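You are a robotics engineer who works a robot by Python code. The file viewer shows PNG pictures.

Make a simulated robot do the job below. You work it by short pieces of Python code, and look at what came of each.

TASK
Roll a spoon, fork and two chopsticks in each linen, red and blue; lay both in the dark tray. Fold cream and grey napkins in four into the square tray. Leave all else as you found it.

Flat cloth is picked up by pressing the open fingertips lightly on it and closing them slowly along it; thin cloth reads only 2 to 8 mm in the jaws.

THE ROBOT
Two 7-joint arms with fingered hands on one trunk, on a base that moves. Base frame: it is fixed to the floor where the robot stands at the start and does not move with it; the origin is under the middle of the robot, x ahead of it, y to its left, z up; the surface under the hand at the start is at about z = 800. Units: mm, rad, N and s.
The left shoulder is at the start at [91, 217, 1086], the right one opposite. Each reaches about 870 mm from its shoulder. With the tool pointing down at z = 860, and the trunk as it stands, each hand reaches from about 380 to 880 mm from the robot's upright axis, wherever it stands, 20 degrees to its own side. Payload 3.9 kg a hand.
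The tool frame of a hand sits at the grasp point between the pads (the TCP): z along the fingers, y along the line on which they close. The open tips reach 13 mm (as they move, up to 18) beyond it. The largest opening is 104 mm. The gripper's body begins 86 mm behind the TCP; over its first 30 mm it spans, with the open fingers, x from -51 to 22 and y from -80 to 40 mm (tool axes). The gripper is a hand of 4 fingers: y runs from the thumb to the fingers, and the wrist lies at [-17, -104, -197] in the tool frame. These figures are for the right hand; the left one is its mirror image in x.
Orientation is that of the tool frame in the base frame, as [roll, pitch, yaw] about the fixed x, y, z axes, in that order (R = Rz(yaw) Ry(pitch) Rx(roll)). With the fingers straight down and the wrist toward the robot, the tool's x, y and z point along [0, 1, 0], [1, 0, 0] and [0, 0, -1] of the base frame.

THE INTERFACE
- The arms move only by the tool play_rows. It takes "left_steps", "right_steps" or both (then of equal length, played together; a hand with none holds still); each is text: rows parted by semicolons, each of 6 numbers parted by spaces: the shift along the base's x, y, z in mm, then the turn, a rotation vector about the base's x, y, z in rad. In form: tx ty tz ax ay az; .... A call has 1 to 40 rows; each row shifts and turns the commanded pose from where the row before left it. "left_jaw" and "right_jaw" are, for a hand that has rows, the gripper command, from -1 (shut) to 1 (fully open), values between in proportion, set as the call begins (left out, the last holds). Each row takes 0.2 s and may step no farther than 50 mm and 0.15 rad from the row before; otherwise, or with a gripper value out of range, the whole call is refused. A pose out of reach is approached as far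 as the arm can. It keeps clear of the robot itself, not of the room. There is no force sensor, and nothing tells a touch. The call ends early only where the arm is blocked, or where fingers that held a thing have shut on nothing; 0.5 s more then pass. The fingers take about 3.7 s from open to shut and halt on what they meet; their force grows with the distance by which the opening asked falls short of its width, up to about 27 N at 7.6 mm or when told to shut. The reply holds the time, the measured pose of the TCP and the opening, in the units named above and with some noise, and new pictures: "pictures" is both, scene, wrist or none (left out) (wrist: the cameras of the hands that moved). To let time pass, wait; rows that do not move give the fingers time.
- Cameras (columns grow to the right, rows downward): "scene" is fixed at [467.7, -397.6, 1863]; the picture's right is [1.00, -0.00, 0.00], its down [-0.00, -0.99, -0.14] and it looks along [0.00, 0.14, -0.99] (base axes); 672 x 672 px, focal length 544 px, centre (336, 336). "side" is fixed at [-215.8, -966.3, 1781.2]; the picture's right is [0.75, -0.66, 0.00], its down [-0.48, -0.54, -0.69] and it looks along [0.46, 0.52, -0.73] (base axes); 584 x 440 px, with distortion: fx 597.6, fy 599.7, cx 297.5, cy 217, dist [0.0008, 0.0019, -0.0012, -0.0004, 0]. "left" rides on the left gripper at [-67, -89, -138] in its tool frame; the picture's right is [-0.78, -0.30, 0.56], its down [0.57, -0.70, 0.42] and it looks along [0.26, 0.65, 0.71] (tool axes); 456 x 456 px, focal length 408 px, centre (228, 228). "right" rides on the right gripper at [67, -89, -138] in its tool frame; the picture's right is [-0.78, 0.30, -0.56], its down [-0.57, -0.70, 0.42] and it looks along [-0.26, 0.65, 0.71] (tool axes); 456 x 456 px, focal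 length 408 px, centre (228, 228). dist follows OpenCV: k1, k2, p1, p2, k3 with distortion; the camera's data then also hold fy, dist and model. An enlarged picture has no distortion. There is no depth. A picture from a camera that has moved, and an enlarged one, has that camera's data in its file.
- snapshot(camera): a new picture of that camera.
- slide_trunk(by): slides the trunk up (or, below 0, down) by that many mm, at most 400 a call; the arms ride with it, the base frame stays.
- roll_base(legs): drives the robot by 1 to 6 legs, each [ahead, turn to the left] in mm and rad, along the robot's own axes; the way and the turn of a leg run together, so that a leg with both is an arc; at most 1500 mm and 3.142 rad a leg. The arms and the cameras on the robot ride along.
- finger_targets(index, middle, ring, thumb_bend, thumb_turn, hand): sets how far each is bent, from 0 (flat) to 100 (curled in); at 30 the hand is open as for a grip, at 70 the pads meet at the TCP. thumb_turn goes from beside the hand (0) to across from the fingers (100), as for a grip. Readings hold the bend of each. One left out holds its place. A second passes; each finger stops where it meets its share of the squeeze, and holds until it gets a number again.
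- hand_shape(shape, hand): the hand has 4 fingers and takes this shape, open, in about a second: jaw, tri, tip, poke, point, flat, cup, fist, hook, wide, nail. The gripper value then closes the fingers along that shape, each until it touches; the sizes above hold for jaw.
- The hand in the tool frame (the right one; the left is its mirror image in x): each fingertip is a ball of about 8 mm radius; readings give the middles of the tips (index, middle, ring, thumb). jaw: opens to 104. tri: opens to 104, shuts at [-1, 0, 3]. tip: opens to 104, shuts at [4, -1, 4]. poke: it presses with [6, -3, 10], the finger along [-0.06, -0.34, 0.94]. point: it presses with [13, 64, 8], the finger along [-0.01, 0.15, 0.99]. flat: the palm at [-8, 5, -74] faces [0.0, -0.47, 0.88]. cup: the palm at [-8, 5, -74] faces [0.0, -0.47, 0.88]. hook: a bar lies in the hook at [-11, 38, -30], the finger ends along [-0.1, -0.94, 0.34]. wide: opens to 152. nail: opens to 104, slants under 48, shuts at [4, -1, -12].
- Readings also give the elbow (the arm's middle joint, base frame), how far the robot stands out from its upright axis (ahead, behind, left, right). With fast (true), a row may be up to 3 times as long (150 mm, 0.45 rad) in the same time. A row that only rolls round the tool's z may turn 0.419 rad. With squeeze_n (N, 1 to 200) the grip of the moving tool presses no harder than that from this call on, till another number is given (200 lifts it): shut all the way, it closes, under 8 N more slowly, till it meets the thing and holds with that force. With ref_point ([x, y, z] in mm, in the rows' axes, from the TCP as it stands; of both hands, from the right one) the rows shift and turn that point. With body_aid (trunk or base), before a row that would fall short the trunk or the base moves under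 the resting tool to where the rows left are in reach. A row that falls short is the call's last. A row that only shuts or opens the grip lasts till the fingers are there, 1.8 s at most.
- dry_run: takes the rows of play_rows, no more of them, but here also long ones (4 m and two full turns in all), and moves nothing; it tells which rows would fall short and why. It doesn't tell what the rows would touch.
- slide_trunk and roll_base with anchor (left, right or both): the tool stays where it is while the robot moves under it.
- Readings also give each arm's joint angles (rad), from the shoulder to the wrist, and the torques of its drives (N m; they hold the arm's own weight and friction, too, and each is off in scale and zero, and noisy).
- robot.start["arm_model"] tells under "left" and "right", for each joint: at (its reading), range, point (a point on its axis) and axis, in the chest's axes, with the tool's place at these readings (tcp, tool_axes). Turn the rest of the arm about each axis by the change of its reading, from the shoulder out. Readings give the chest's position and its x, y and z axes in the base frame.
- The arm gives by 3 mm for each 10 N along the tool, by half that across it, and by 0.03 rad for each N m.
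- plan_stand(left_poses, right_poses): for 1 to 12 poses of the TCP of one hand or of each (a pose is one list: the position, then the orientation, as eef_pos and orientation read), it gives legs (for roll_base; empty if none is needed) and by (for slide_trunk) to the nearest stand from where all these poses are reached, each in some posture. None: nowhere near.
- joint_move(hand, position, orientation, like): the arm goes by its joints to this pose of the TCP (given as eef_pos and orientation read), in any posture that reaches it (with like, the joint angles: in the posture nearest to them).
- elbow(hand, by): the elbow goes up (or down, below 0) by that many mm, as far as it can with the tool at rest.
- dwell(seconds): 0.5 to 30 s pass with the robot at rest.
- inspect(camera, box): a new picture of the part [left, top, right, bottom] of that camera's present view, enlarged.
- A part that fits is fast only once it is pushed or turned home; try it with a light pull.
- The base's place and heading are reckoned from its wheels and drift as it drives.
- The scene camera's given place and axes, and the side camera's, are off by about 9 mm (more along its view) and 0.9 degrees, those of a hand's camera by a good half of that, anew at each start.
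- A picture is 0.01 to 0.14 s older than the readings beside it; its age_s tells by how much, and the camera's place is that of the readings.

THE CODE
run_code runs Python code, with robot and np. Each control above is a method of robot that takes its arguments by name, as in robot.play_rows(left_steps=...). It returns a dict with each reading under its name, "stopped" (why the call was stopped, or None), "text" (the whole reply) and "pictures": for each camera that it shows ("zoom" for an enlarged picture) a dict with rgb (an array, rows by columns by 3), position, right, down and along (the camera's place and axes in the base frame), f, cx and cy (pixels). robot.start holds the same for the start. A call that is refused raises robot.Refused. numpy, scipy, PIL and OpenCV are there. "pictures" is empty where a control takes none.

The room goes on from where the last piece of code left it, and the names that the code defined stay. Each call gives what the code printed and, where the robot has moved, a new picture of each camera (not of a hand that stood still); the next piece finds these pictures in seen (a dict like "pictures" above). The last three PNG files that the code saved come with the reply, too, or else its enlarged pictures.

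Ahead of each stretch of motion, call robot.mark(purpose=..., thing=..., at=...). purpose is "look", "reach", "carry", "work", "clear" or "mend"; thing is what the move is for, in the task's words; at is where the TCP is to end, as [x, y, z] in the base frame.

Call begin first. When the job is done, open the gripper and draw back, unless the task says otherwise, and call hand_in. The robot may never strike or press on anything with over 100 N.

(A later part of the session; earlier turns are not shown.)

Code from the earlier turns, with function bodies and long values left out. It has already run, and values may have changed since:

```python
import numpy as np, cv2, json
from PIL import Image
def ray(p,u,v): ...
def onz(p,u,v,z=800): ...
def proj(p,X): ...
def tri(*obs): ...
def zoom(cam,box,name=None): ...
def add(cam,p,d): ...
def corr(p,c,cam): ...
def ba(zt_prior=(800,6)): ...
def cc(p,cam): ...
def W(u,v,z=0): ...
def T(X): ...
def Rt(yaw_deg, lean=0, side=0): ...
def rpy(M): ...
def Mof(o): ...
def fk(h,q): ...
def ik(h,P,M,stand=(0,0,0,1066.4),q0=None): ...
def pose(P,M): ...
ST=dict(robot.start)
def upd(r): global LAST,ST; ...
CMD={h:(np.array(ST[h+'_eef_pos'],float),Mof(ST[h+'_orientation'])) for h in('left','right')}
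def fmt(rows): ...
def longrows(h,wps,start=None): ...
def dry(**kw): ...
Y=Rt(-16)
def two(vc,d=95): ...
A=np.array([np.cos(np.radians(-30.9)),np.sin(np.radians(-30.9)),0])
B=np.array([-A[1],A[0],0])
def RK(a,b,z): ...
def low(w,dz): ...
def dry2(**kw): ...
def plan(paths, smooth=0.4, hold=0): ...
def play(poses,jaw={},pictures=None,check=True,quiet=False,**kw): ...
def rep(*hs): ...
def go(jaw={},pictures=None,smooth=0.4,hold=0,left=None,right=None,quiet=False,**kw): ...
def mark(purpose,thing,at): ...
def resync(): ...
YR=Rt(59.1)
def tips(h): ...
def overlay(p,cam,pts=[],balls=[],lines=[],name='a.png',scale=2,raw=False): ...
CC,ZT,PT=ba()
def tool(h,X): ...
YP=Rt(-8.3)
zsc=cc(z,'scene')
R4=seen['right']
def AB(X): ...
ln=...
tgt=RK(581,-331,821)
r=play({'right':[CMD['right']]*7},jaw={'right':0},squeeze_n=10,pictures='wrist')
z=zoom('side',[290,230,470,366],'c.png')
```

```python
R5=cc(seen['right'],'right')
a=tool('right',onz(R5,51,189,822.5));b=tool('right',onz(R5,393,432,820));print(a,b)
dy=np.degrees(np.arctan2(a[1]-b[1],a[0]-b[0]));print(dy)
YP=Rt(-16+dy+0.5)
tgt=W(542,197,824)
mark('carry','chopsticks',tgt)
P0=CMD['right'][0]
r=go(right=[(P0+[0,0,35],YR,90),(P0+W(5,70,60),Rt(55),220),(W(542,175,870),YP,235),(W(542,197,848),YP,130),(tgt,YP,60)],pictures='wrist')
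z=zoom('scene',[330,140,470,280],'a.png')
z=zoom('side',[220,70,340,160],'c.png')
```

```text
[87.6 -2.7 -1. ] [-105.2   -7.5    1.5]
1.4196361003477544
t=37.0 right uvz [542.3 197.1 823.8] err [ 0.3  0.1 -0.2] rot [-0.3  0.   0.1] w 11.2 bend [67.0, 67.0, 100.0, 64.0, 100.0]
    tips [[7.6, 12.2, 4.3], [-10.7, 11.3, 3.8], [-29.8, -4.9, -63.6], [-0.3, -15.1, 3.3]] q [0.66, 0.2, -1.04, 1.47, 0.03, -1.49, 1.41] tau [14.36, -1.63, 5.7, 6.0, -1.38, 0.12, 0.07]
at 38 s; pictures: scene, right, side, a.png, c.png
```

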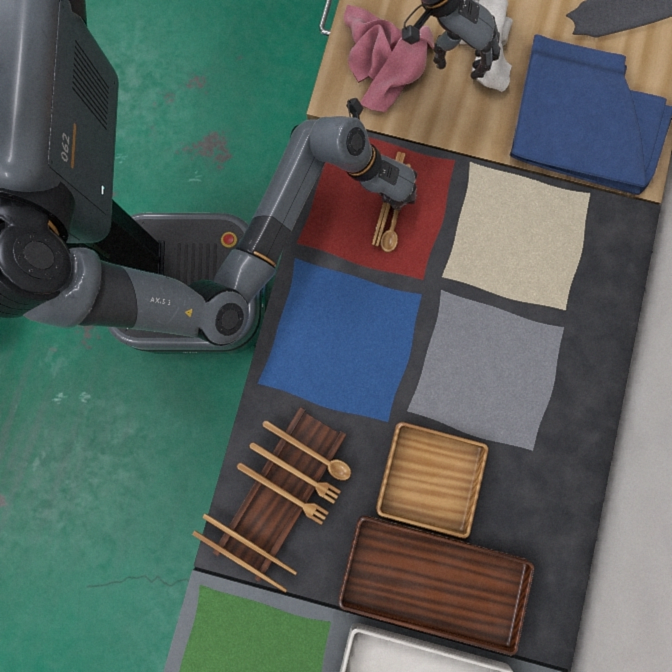

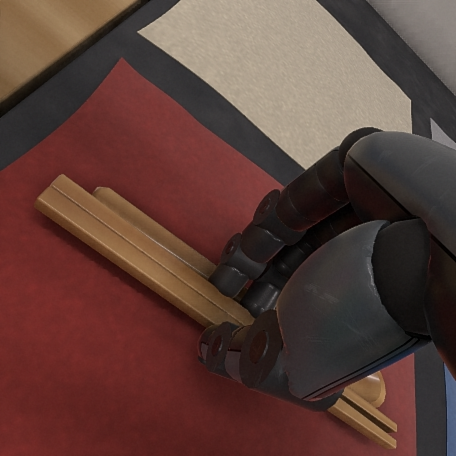

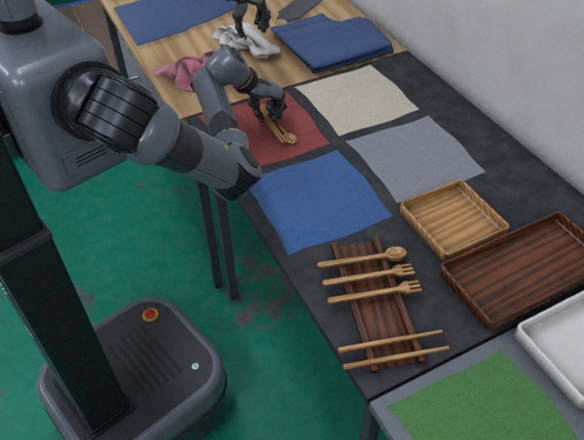

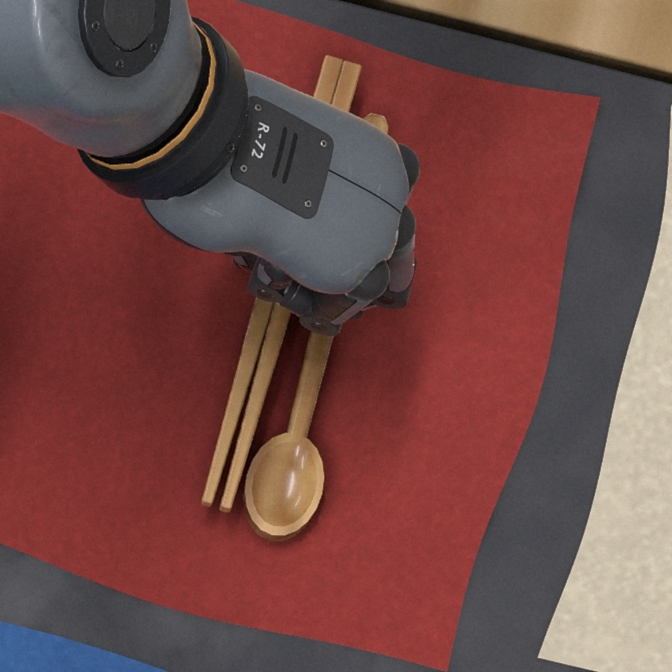

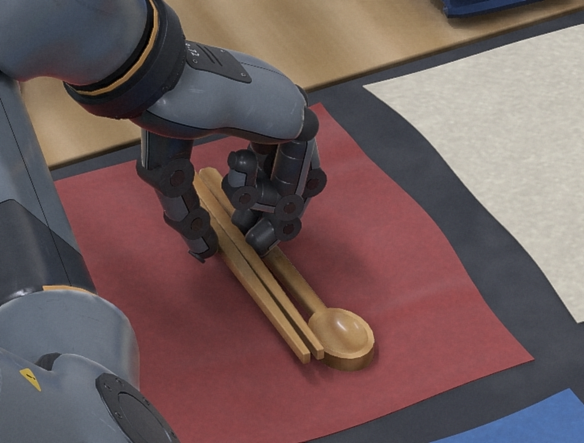

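```python
mark('carry','chopsticks',W(544,194,823))
r=go(right=[(W(544,194,823),YP,-0.3)],smooth=0.1,quiet=True)
mark('clear','chopsticks',W(544,194,850))
r=play({'right':[CMD['right']]*2},jaw={'right':26})
tgt=RK(592,-230.5,822.5)
mark('reach','fork',tgt)
r=go(right=[(W(544,194,852),YP,120),(W(542,150,875),Rt(-10),230),(RK(592,-205,868),Rt(57),235),(RK(592,-230.5,845),YR,130),(tgt,YR,50)],jaw={'right':30},pictures='wrist')
z=zoom('scene',[330,140,470,280],'a.png')
```

```text
t=41.3 right uvz [544.  194.2 823.3] err [-0.   0.2  0.3] rot [-0.3 -0.   0.1] w 24.4 bend [60.0, 60.0, 95.0, 61.0, 100.0]
    tips [[9.4, 19.5, 3.8], [-11.1, 20.0, 4.3], [-29.7, -7.1, -53.7], [0.0, -22.1, 4.3]] q [0.66, 0.21, -1.04, 1.47, 0.03, -1.49, 1.41] tau [14.1, -1.73, 5.53, 5.71, -1.39, 0.07, 0.09]
t=45.4 right uvz [ 513.1 -375.6  823.9] err [ 0.3 -0.6  1.4] rot [-0.2 -0.3  0.2] w 27.2 bend [58.0, 58.0, 95.0, 60.0, 100.0]
    tips [[9.0, 23.4, 4.0], [-10.8, 22.9, 3.9], [-29.7, -7.1, -53.7], [0.1, -23.9, 2.9]] q [-0.36, 1.45, -0.02, 1.63, 2.13, -0.99, -1.4] tau [5.08, 12.26, 8.22, -0.09, -0.07, -0.01, 0.08]
at 45 s; pictures: scene, right, side, a.png
```

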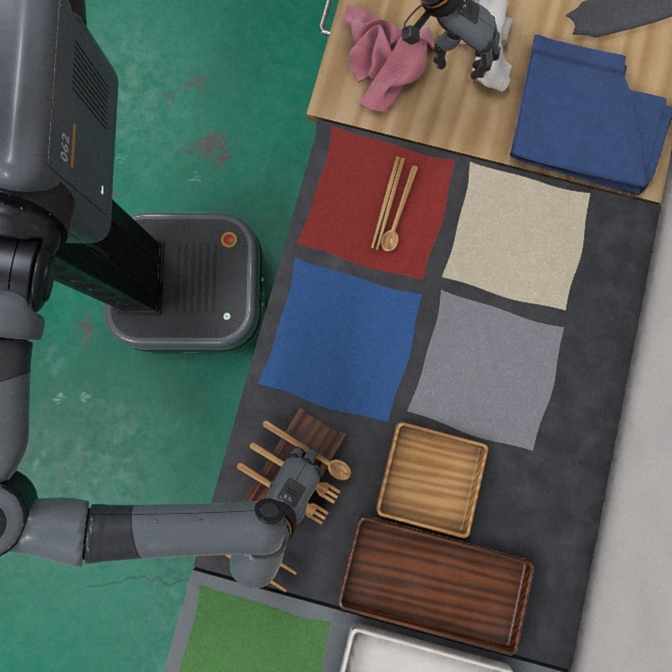

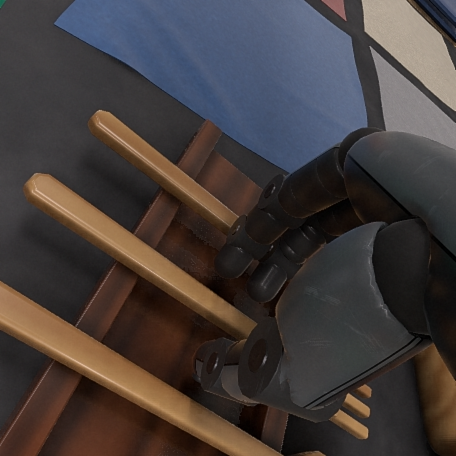

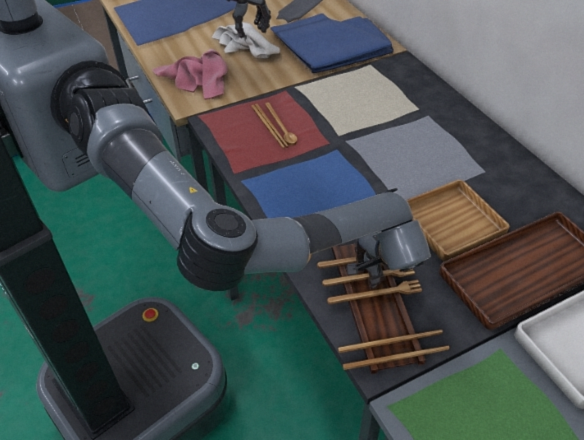

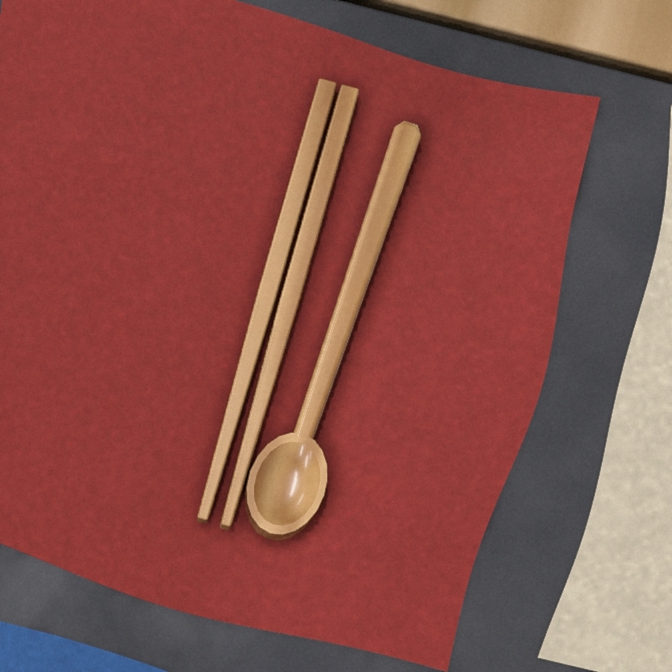

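```python
zsc=cc(z,'scene'); print('spoon',T(onz(zsc,406,128,812)),T(onz(zsc,287,484,815)),'chop',T(onz(zsc,349,88,810)),T(onz(zsc,226,525,808)),T(onz(zsc,327,82,810)),T(onz(zsc,203,518,808)))
r=play({'right':[CMD['right']]*4},jaw={'right':0},squeeze_n=10,pictures='wrist')
YP=Rt(-15.5)
tgt=W(558.5,187,828)
mark('carry','fork',tgt)
P0=CMD['right'][0]
r=go(right=[(P0+[0,0,35],YR,90),(P0+W(5,70,58),Rt(52),220),(W(558,170,870),YP,235),(W(558.5,187,850),YP,130),(tgt,YP,60)],pictures='wrist')
z=zoom('scene',[330,140,470,280],'a.png')
z2=zoom('side',[220,70,340,160],'c.png')
```

```text
spoon [577.  264.5 812. ] [568.7 100.1 815. ] chop [549.3 276.2 810. ] [549.   78.7 808. ] [539.7 276.3 810. ] [539.1  79.  808. ]
t=47.3 right uvz [ 512.4 -375.4  822.6] err [-0.4 -0.4  0.1] rot [-0.2 -0.3  0.2] w 4.8 bend [68.0, 68.0, 100.0, 68.0, 100.0]
    tips [[8.6, 10.1, 4.2], [-11.4, 10.7, 4.2], [-30.7, -6.8, -61.5], [-0.2, -11.1, 2.6]] q [-0.36, 1.45, -0.02, 1.64, 2.13, -0.98, -1.4] tau [5.85, 12.58, 8.16, 0.33, -0.06, 0.03, 0.14]
t=51.5 right uvz [558.3 186.7 827.8] err [-0.2 -0.3 -0.2] rot [-0.1 -0.  -0. ] w 4.8 bend [68.0, 68.0, 100.0, 68.0, 100.0]
    tips [[8.6, 10.1, 4.2], [-11.4, 10.7, 4.2], [-29.7, -4.4, -64.0], [-0.2, -11.1, 2.6]] q [0.67, 0.22, -1.02, 1.46, 0.04, -1.48, 1.41] tau [14.2, -1.51, 5.14, 6.2, -1.47, 0.22, 0.11]
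at 51 s; pictures: scene, right, side, a.png, c.png
```

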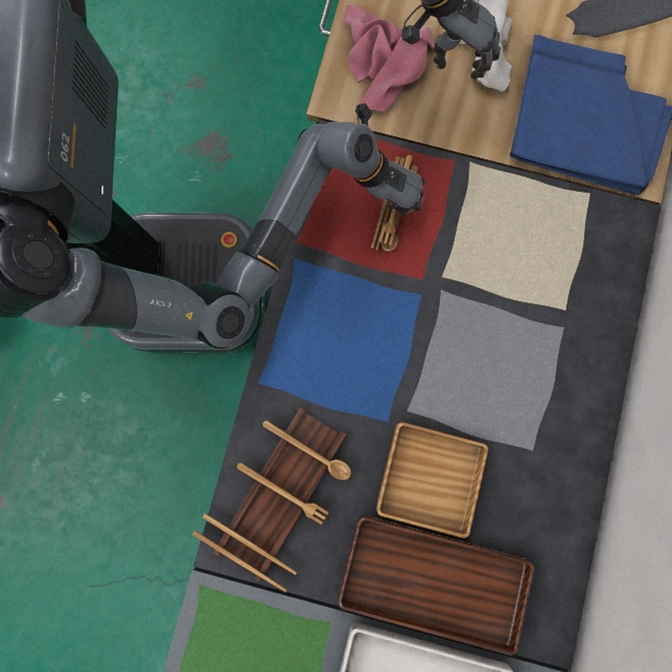

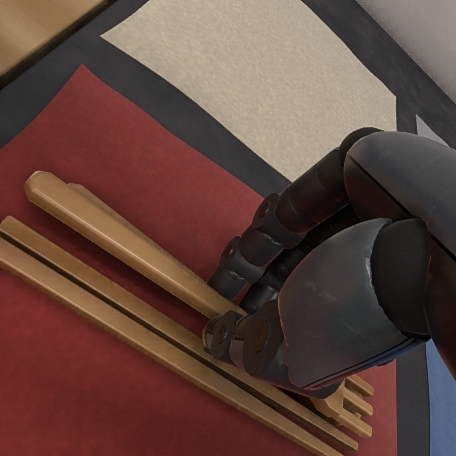

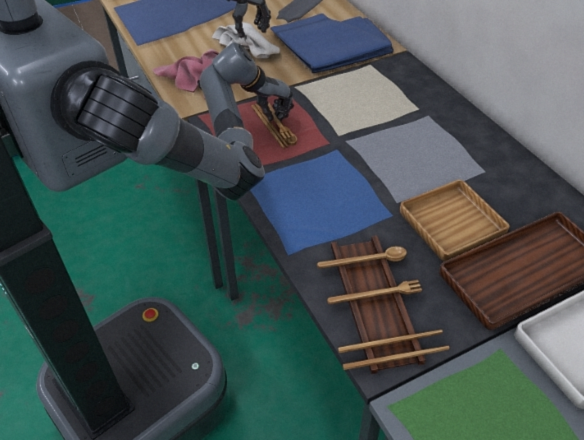

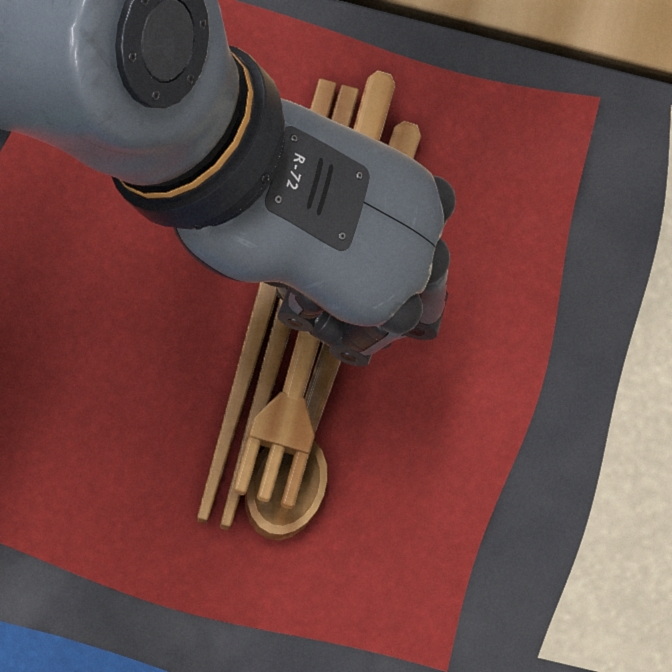

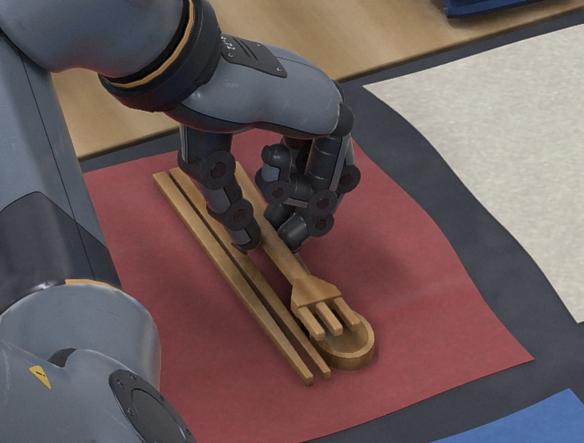

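```python
mark('carry','fork',W(560.5,183,827))
r=go(right=[(W(560.5,183,827),YP,-0.3)],smooth=0.1,quiet=True)
mark('clear','fork',W(560.5,183,850))
r=play({'right':[CMD['right']]*2},jaw={'right':22},quiet=True)
mark('reach','red linen',W(621,76,838))
r=upd(robot.hand_shape(shape='tri',hand='left'))
r=go(right=[(W(561,183,853),YP,100),(W(615,85,858),Y,180),(W(620,78,838),Y,100)],
     left=[(W(603,395,940),Rt(-11),200),(W(620,300,875),Y,200),(W(622,277,838),Y,100)],jaw={'right':36,'left':36},pictures='wrist',hold=2)
z=zoom('scene',[330,120,490,280],'a.png')
z2=zoom('side',[200,50,360,170],'c.png')
```

```text
t=57.3 left uvz [622.3 278.1 838.8] err [0.3 1.1 0.8] rot [ 0.3 -0.2  0.2] w 34.4 bend [56.0, 56.0, 95.0, 57.0, 100.0]
    tips [[-8.0, 25.4, 3.8], [11.7, 25.6, 4.1], [29.4, -6.7, -54.2], [-0.4, -26.6, 2.5]] q [1.12, 0.77, -1.29, 1.18, -2.06, 0.7, -2.6] tau [19.51, 4.75, 9.26, 1.32, 0.53, -0.84, 0.02]
t=57.3 right uvz [620.   78.2 838.8] err [-0.   0.2  0.8] rot [-0.   0.1  0. ] w 33.6 bend [56.0, 56.0, 95.0, 56.0, 100.0]
    tips [[9.7, 25.1, 4.8], [-11.2, 24.7, 4.0], [-30.2, -7.5, -54.0], [-1.8, -27.2, 2.9]] q [0.58, 0.48, -0.87, 1.62, 0.14, -1.4, 1.26] tau [14.3, 1.65, 6.48, 5.36, -1.43, 0.25, 0.07]
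at 58 s; pictures: scene, right, left, side, a.png, c.png
```

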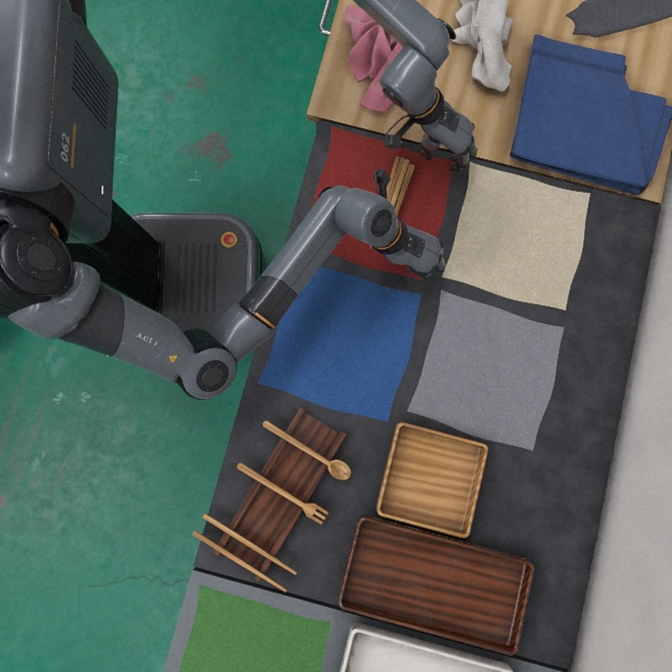

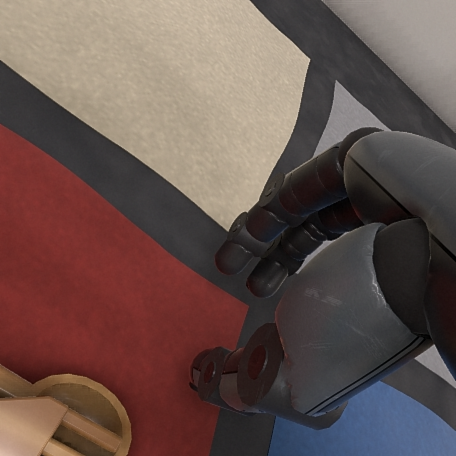

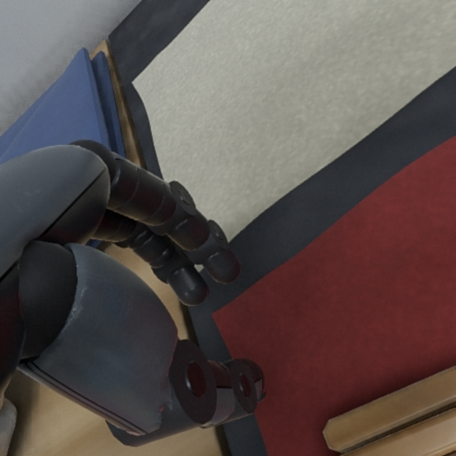

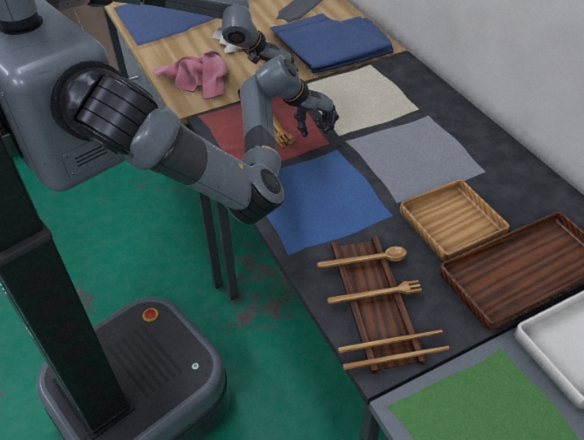

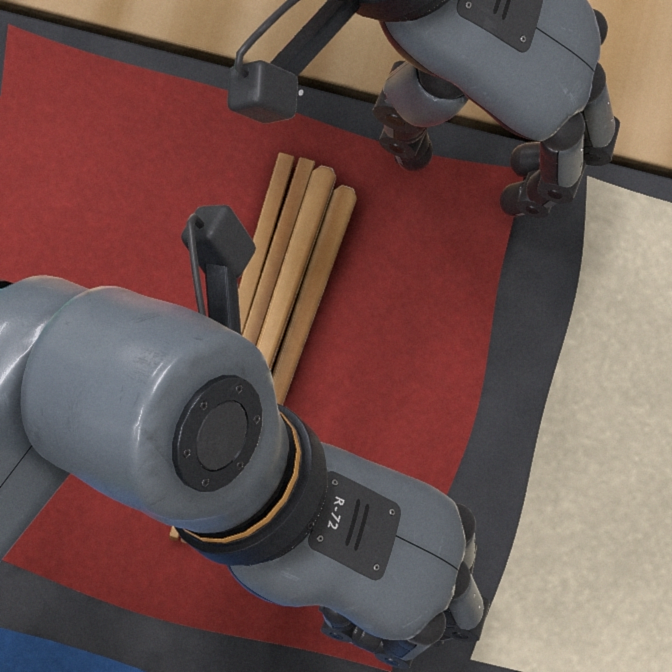

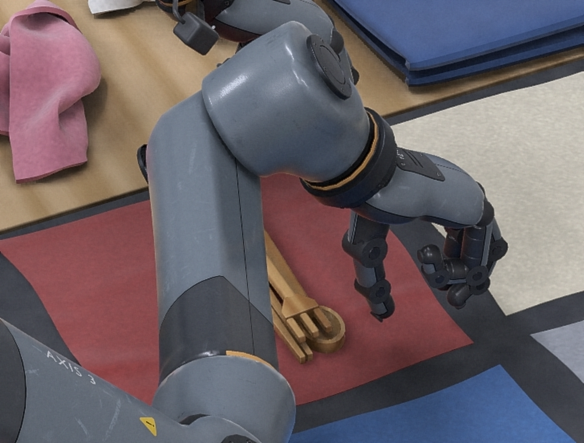

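```python
def landing(h,p,name,z=800,extra=[]):
    t=tips(h); d=t.copy(); d[:,2]=z
    keep=[0,1,3] if ST[h+'_shape']=='tri' else [0,1,2,3]
    overlay(p,h,pts=list(d[keep])+extra,balls=t[keep],lines=list(zip(t[keep],d[keep])),name=name)
    print(h,'tips uvz',T(t[keep]).tolist())
landing('right',seen['right'],'a.png',extra=[PT['T_rfr'],PT['T_cfr'],PT['T_gfl']])
landing('left',seen['left'],'b.png',extra=[PT['T_rfl'],PT['T_cfl']])
Rr=cc(seen['right'],'right');Ll=cc(seen['left'],'left')
print(T(onz(Rr,248,305)),T(PT['T_rfr']),T(onz(Rr,310,59)),T(PT['T_cfr']))
print(T(onz(Ll,212,314)),T(PT['T_rfl']),T(onz(Ll,132,83)),T(PT['T_cfl']))
```

```text
right tips uvz [[645.0454863840846, 87.92477287547715, 833.960030499504], [644.6562988435703, 67.02459309205717, 834.7606665460526], [592.7538322662602, 76.40090819569112, 835.9433238373185]]
left tips uvz [[647.7903825702077, 270.2230509441595, 835.0513242540527], [647.9233635224057, 289.92487839701744, 834.850548049867], [595.7601096792043, 277.63759972687507, 836.2024842066404]]
[651.2  50.3 800. ] [653.3  46.8 800. ] [943.3  69.1 800. ] [937.9  62.5 800. ]
[654.2 304.2 800. ] [653.  304.3 800. ] [934.7 310.8 800. ] [934.2 311.8 800. ]
at 58 s; pictures: a.png, b.png
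```

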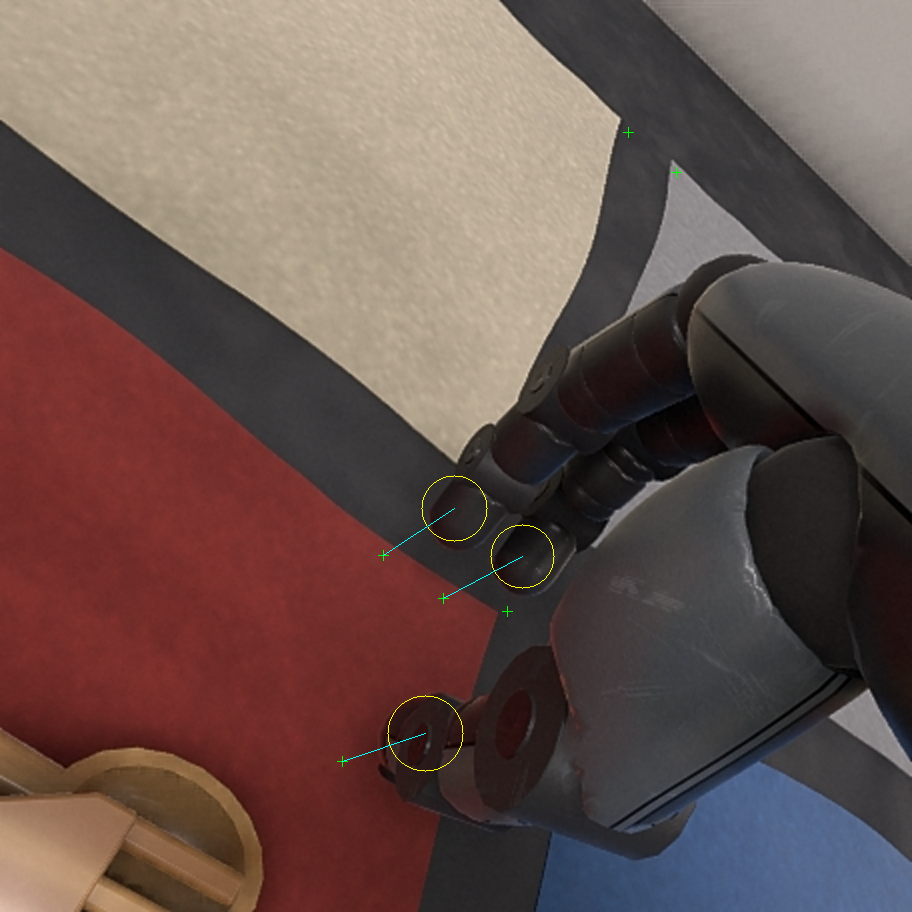

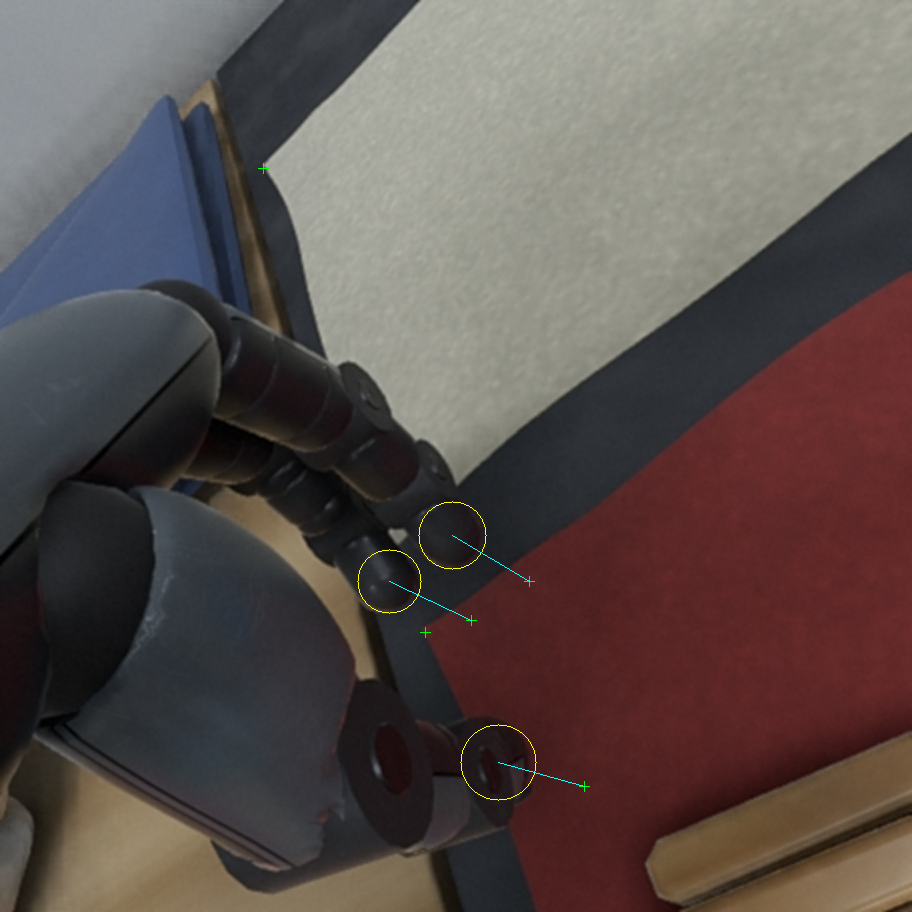

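```python
mark('reach','red linen',W(620,78,811))
r=go(right=[(W(620,78,820),Y,70),(W(620,78,811),Y,25)],left=[(W(621,275,820),Y,70),(W(621,275,811),Y,25)],pictures='wrist')
landing('right',r['pictures']['right'],'a.png');landing('left',r['pictures']['left'],'b.png')
z2=zoom('side',[250,80,350,155],'c.png')
```

```text
t=60.5 left uvz [621.5 275.6 813.2] err [0.5 0.6 2.2] rot [ 0.2 -0.4  0.2] w 34.8 bend [56.0, 56.0, 95.0, 57.0, 100.0]
    tips [[-9.3, 25.6, 4.6], [11.7, 25.6, 4.1], [29.4, -6.7, -54.2], [-0.4, -26.6, 2.5]] q [1.09, 0.73, -1.3, 1.13, -2.09, 0.66, -2.59] tau [17.35, 4.86, 7.99, 1.59, 0.37, -0.53, 0.04]
t=60.5 right uvz [619.3  78.4 813.4] err [-0.7  0.4  2.4] rot [ 0.1 -0.1  0.1] w 35.6 bend [56.0, 56.0, 95.0, 56.0, 100.0]
    tips [[10.1, 25.7, 4.0], [-11.2, 24.7, 4.0], [-30.2, -7.5, -54.0], [-1.8, -27.2, 2.9]] q [0.56, 0.46, -0.89, 1.56, 0.1, -1.34, 1.28] tau [12.65, 1.38, 5.2, 4.74, -0.89, 0.17, 0.12]
right tips uvz [[644.9621703220907, 88.57776988628834, 809.4611441577017], [643.9931929032648, 67.27638190864647, 809.4169515363706], [592.077875121534, 76.59873128707696, 810.4530894076927]]
left tips uvz [[647.1756686151839, 266.3947298295416, 808.7317062222556], [647.0997965456565, 287.39242506148395, 809.3156911326172], [594.9325334371715, 275.1071170228385, 810.5231124201879]]
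at 62 s; pictures: scene, right, left, side, a.png, b.png, c.png
```

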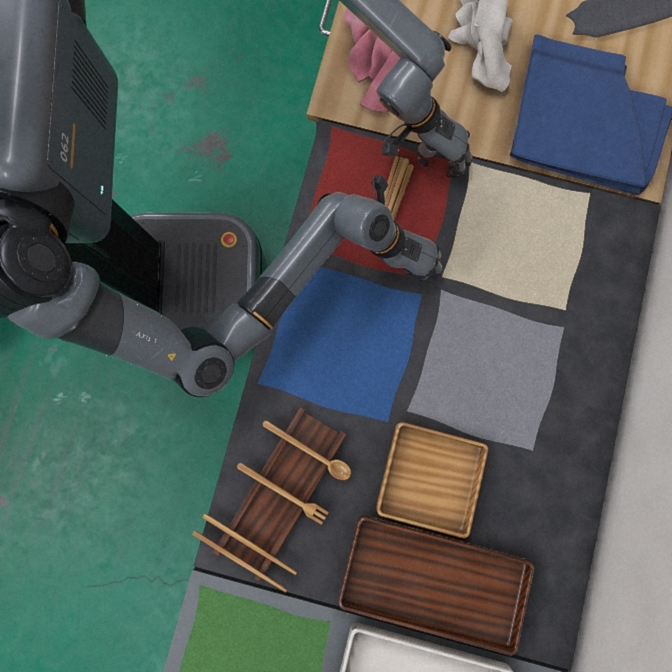

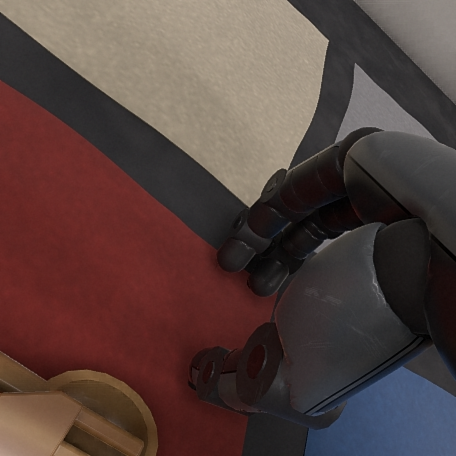

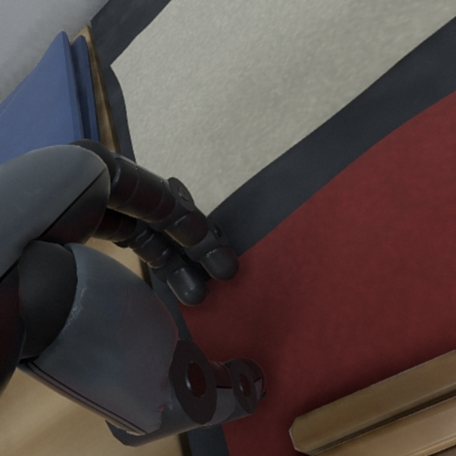

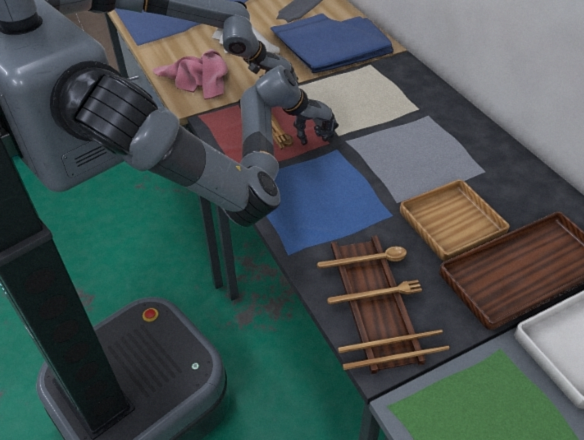

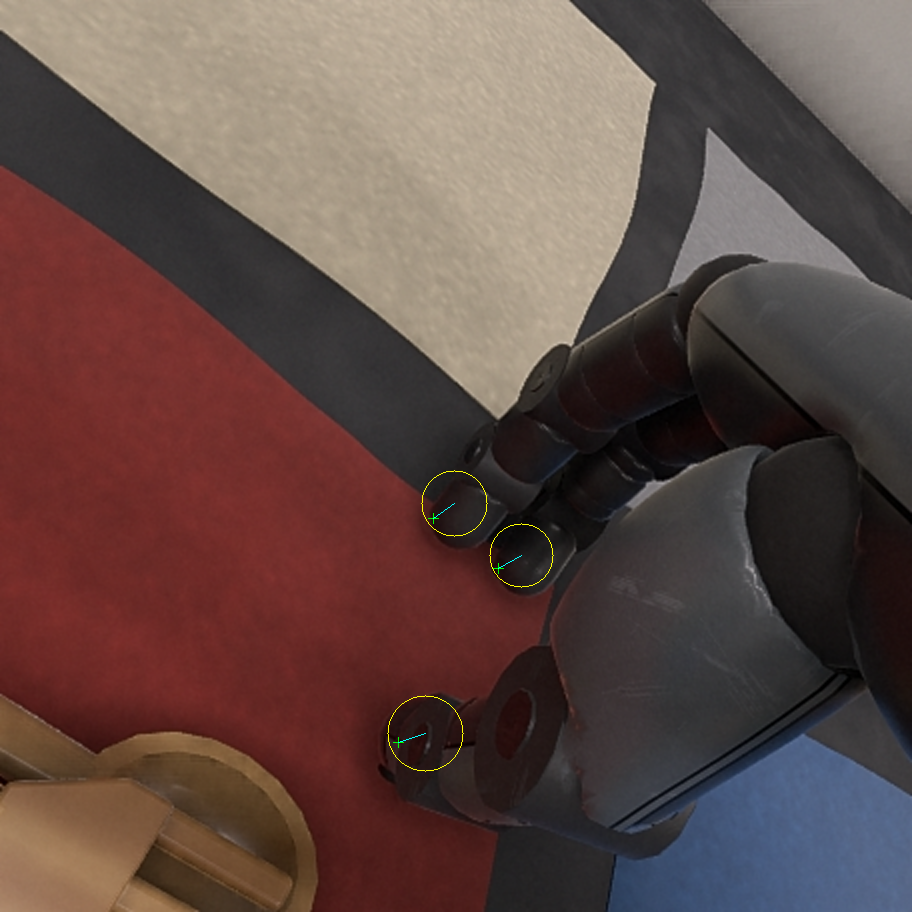

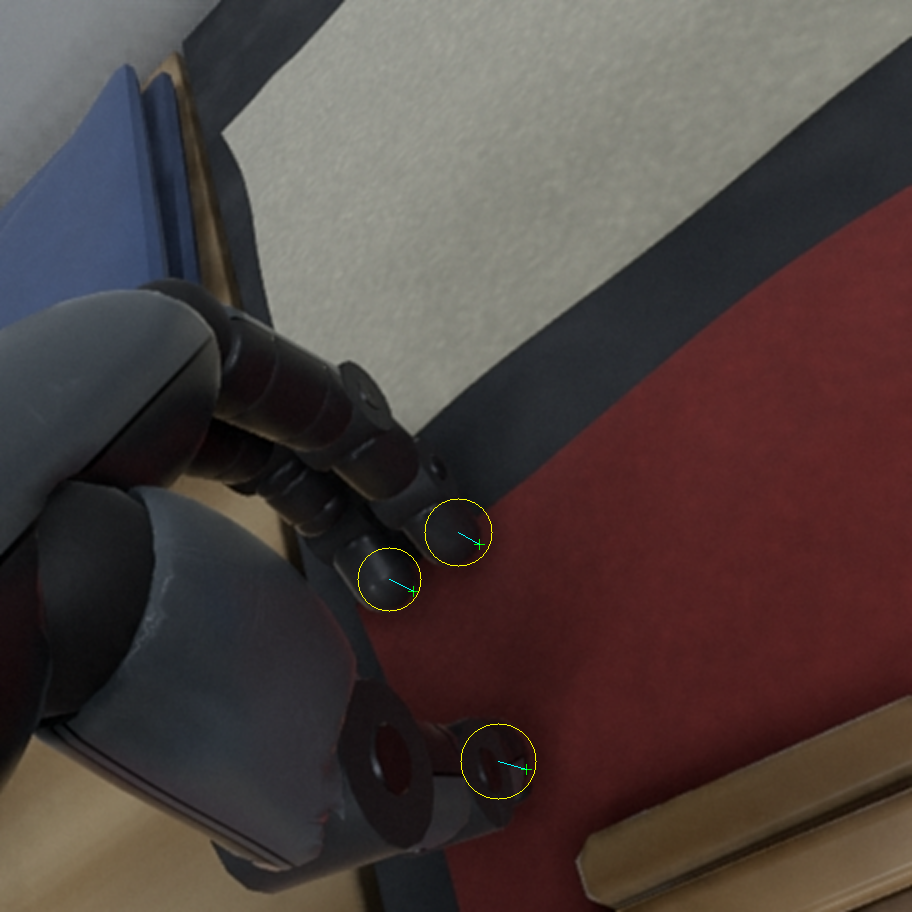

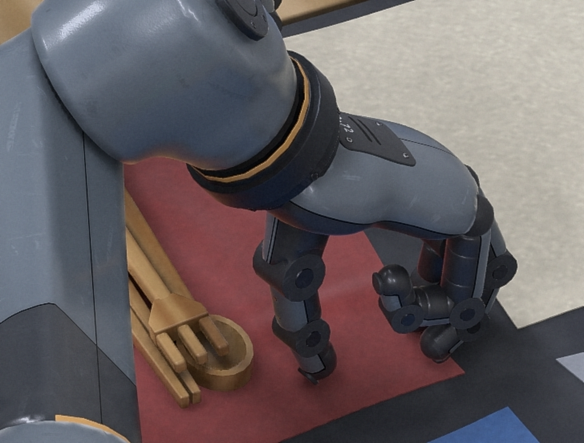

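```python
def pinch_rows(ends,n=6,hold=2):
    out={}
    for h,d in ends.items():
        P,M=CMD[h]; out[h]=[(P+np.array(d)*(k+1)/n,M) for k in range(n)]; out[h]+=[out[h][-1]]*hold
    return out
mark('work','red linen',W(604,78,812))
r=play(pinch_rows({'right':W(-16,0,0.5),'left':W(-16,0,0.5)}),jaw={'right':0,'left':0},squeeze_n=20,pictures='wrist')
z=zoom('scene',[330,120,490,280],'a.png')
z2=zoom('side',[250,80,350,155],'c.png')
```

```text
t=64.3 right uvz [603.2  77.7 814. ] err [-0.8 -0.3  2.5] rot [ 0.1  0.1 -0. ] w 0.0 bend [69.0, 71.0, 97.0, 70.0, 100.0]
    tips [[6.2, 3.4, 4.5], [-12.1, 2.3, 3.9], [-29.8, -6.3, -55.8], [-0.7, -10.8, 5.2]] q [0.53, 0.46, -0.9, 1.61, 0.08, -1.37, 1.29] tau [11.81, 1.54, 5.1, 4.18, -0.84, -0.25, 0.03]
t=64.3 left uvz [604.6 274.6 813.5] err [-0.4 -0.4  2. ] rot [ 0.2 -0.2  0.2] w 0.0 bend [69.0, 71.0, 97.0, 70.0, 100.0]
    tips [[-7.2, 2.3, 4.2], [11.0, 2.9, 3.2], [29.9, -7.1, -56.7], [0.4, -8.4, 4.3]] q [1.08, 0.78, -1.31, 1.22, -2.13, 0.67, -2.53] tau [17.17, 5.41, 8.05, 0.6, 0.01, -0.43, -0.05]
at 65 s; pictures: scene, right, left, side, a.png, c.png
```

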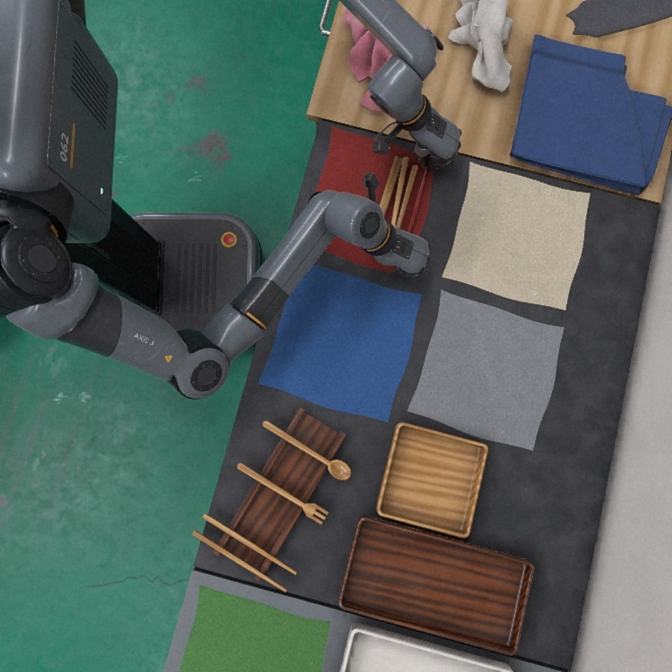

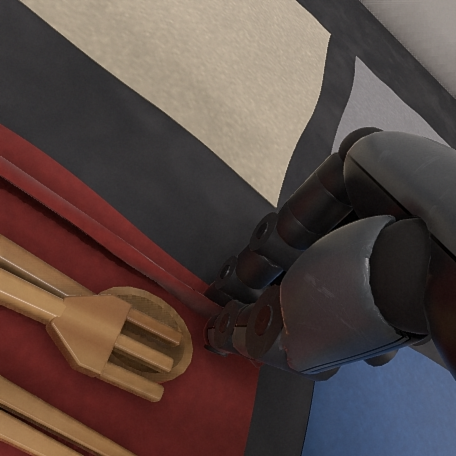

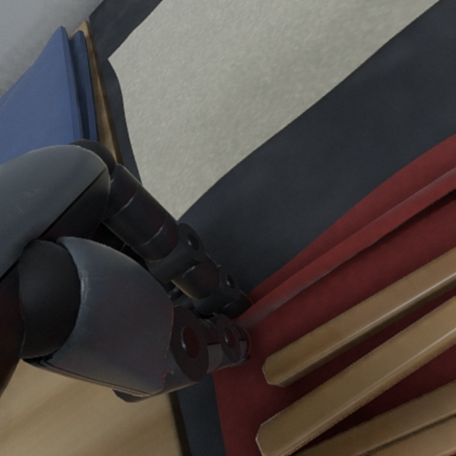

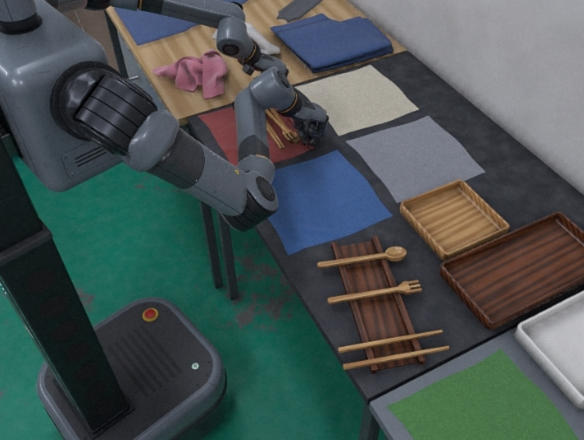

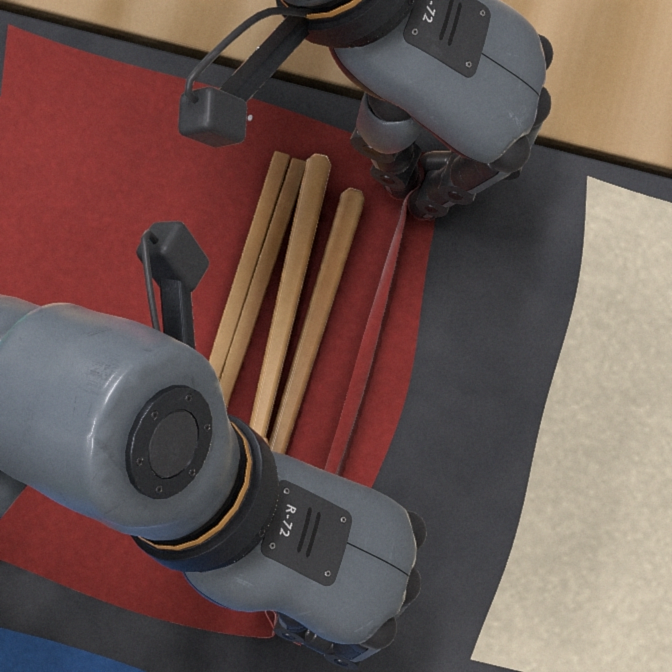

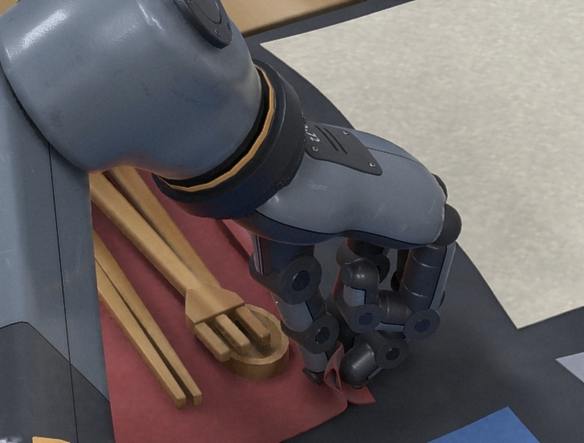

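```python
zsc=cc(z,'scene')
for k,uv,h in[('chop1 end',(282,154),810),('chop2',(297,161),810),('fork end',(318,160),816),('spoon end',(352,194),812),('ridge',(375,320),815),('edge',(415,340),800),('chop lo',(218,380),810)]: print(k,T(onz(zsc,*uv,h)))
a=zoom('right',[0,150,280,430],'a.png')
b=zoom('side',[275,105,335,150],'b.png')
c=zoom('left',[200,140,456,396],'c.png')
```

```text
chop1 end [537.5 276.6 810. ]
chop2 [545.4 275.1 810. ]
fork end [555.1 275.3 816. ]
spoon end [575.2 265.  812. ]
ridge [601.6 205.3 815. ]
edge [623.4 207.3 800. ]
chop lo [537.4 158.3 810. ]
at 70 s; pictures: a.png, b.png, c.png
```

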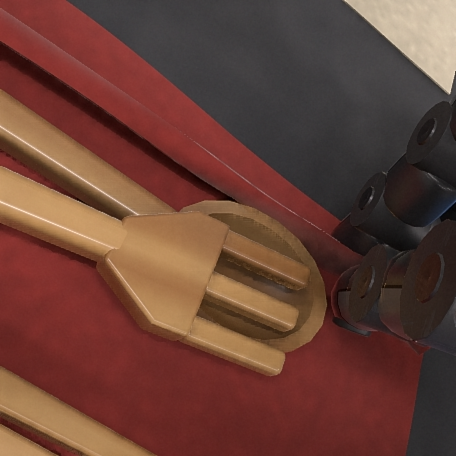

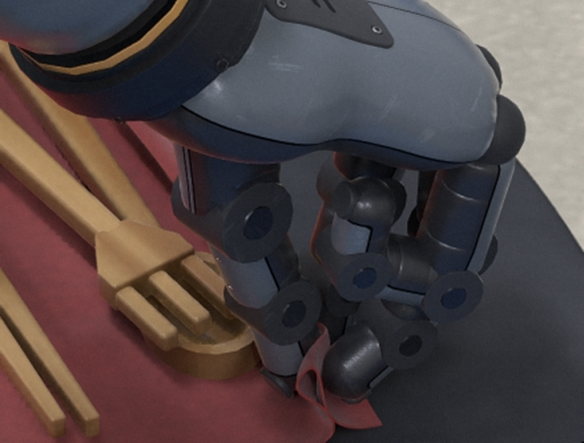

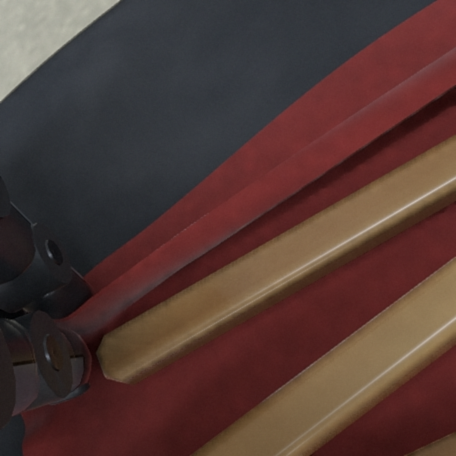

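```python
mark('work','red linen',W(536,78,839))
pts=[(602,828,60),(590,843,70),(565,848,70),(536,839,60)]
r=go(right=[(W(u,78,z),Y,s) for u,z,s in pts],left=[(W(u+1,275,z),Y,s) for u,z,s in pts],pictures='wrist',squeeze_n=8)
z=zoom('scene',[310,120,470,280],'a.png')
z2=zoom('side',[230,75,350,165],'c.png')
```

```text
t=73.0 left uvz [537.8 275.  839.4] err [0.8 0.  0.4] rot [ 0.1 -0.1  0.2] w 0.0 bend [69.0, 71.0, 100.0, 70.0, 100.0]
    tips [[-7.2, 2.3, 4.2], [11.6, 1.9, 4.2], [29.9, -5.0, -63.8], [0.9, -9.6, 4.0]] q [1.05, 1.0, -1.31, 1.6, -2.23, 0.76, -2.33] tau [16.82, 5.67, 9.71, 0.8, 0.14, -0.41, -0.05]
t=73.0 right uvz [535.8  77.5 839.6] err [-0.2 -0.5  0.6] rot [ 0.1  0.2 -0. ] w 0.0 bend [69.0, 71.0, 100.0, 70.0, 100.0]
    tips [[6.2, 3.4, 4.5], [-11.7, 2.1, 5.5], [-29.8, -4.8, -64.5], [-0.7, -10.8, 5.2]] q [0.43, 0.5, -0.93, 1.87, 0.02, -1.54, 1.34] tau [11.85, 1.81, 5.86, 5.2, -1.4, -0.17, 0.04]
at 74 s; pictures: scene, right, left, side, a.png, c.png
```

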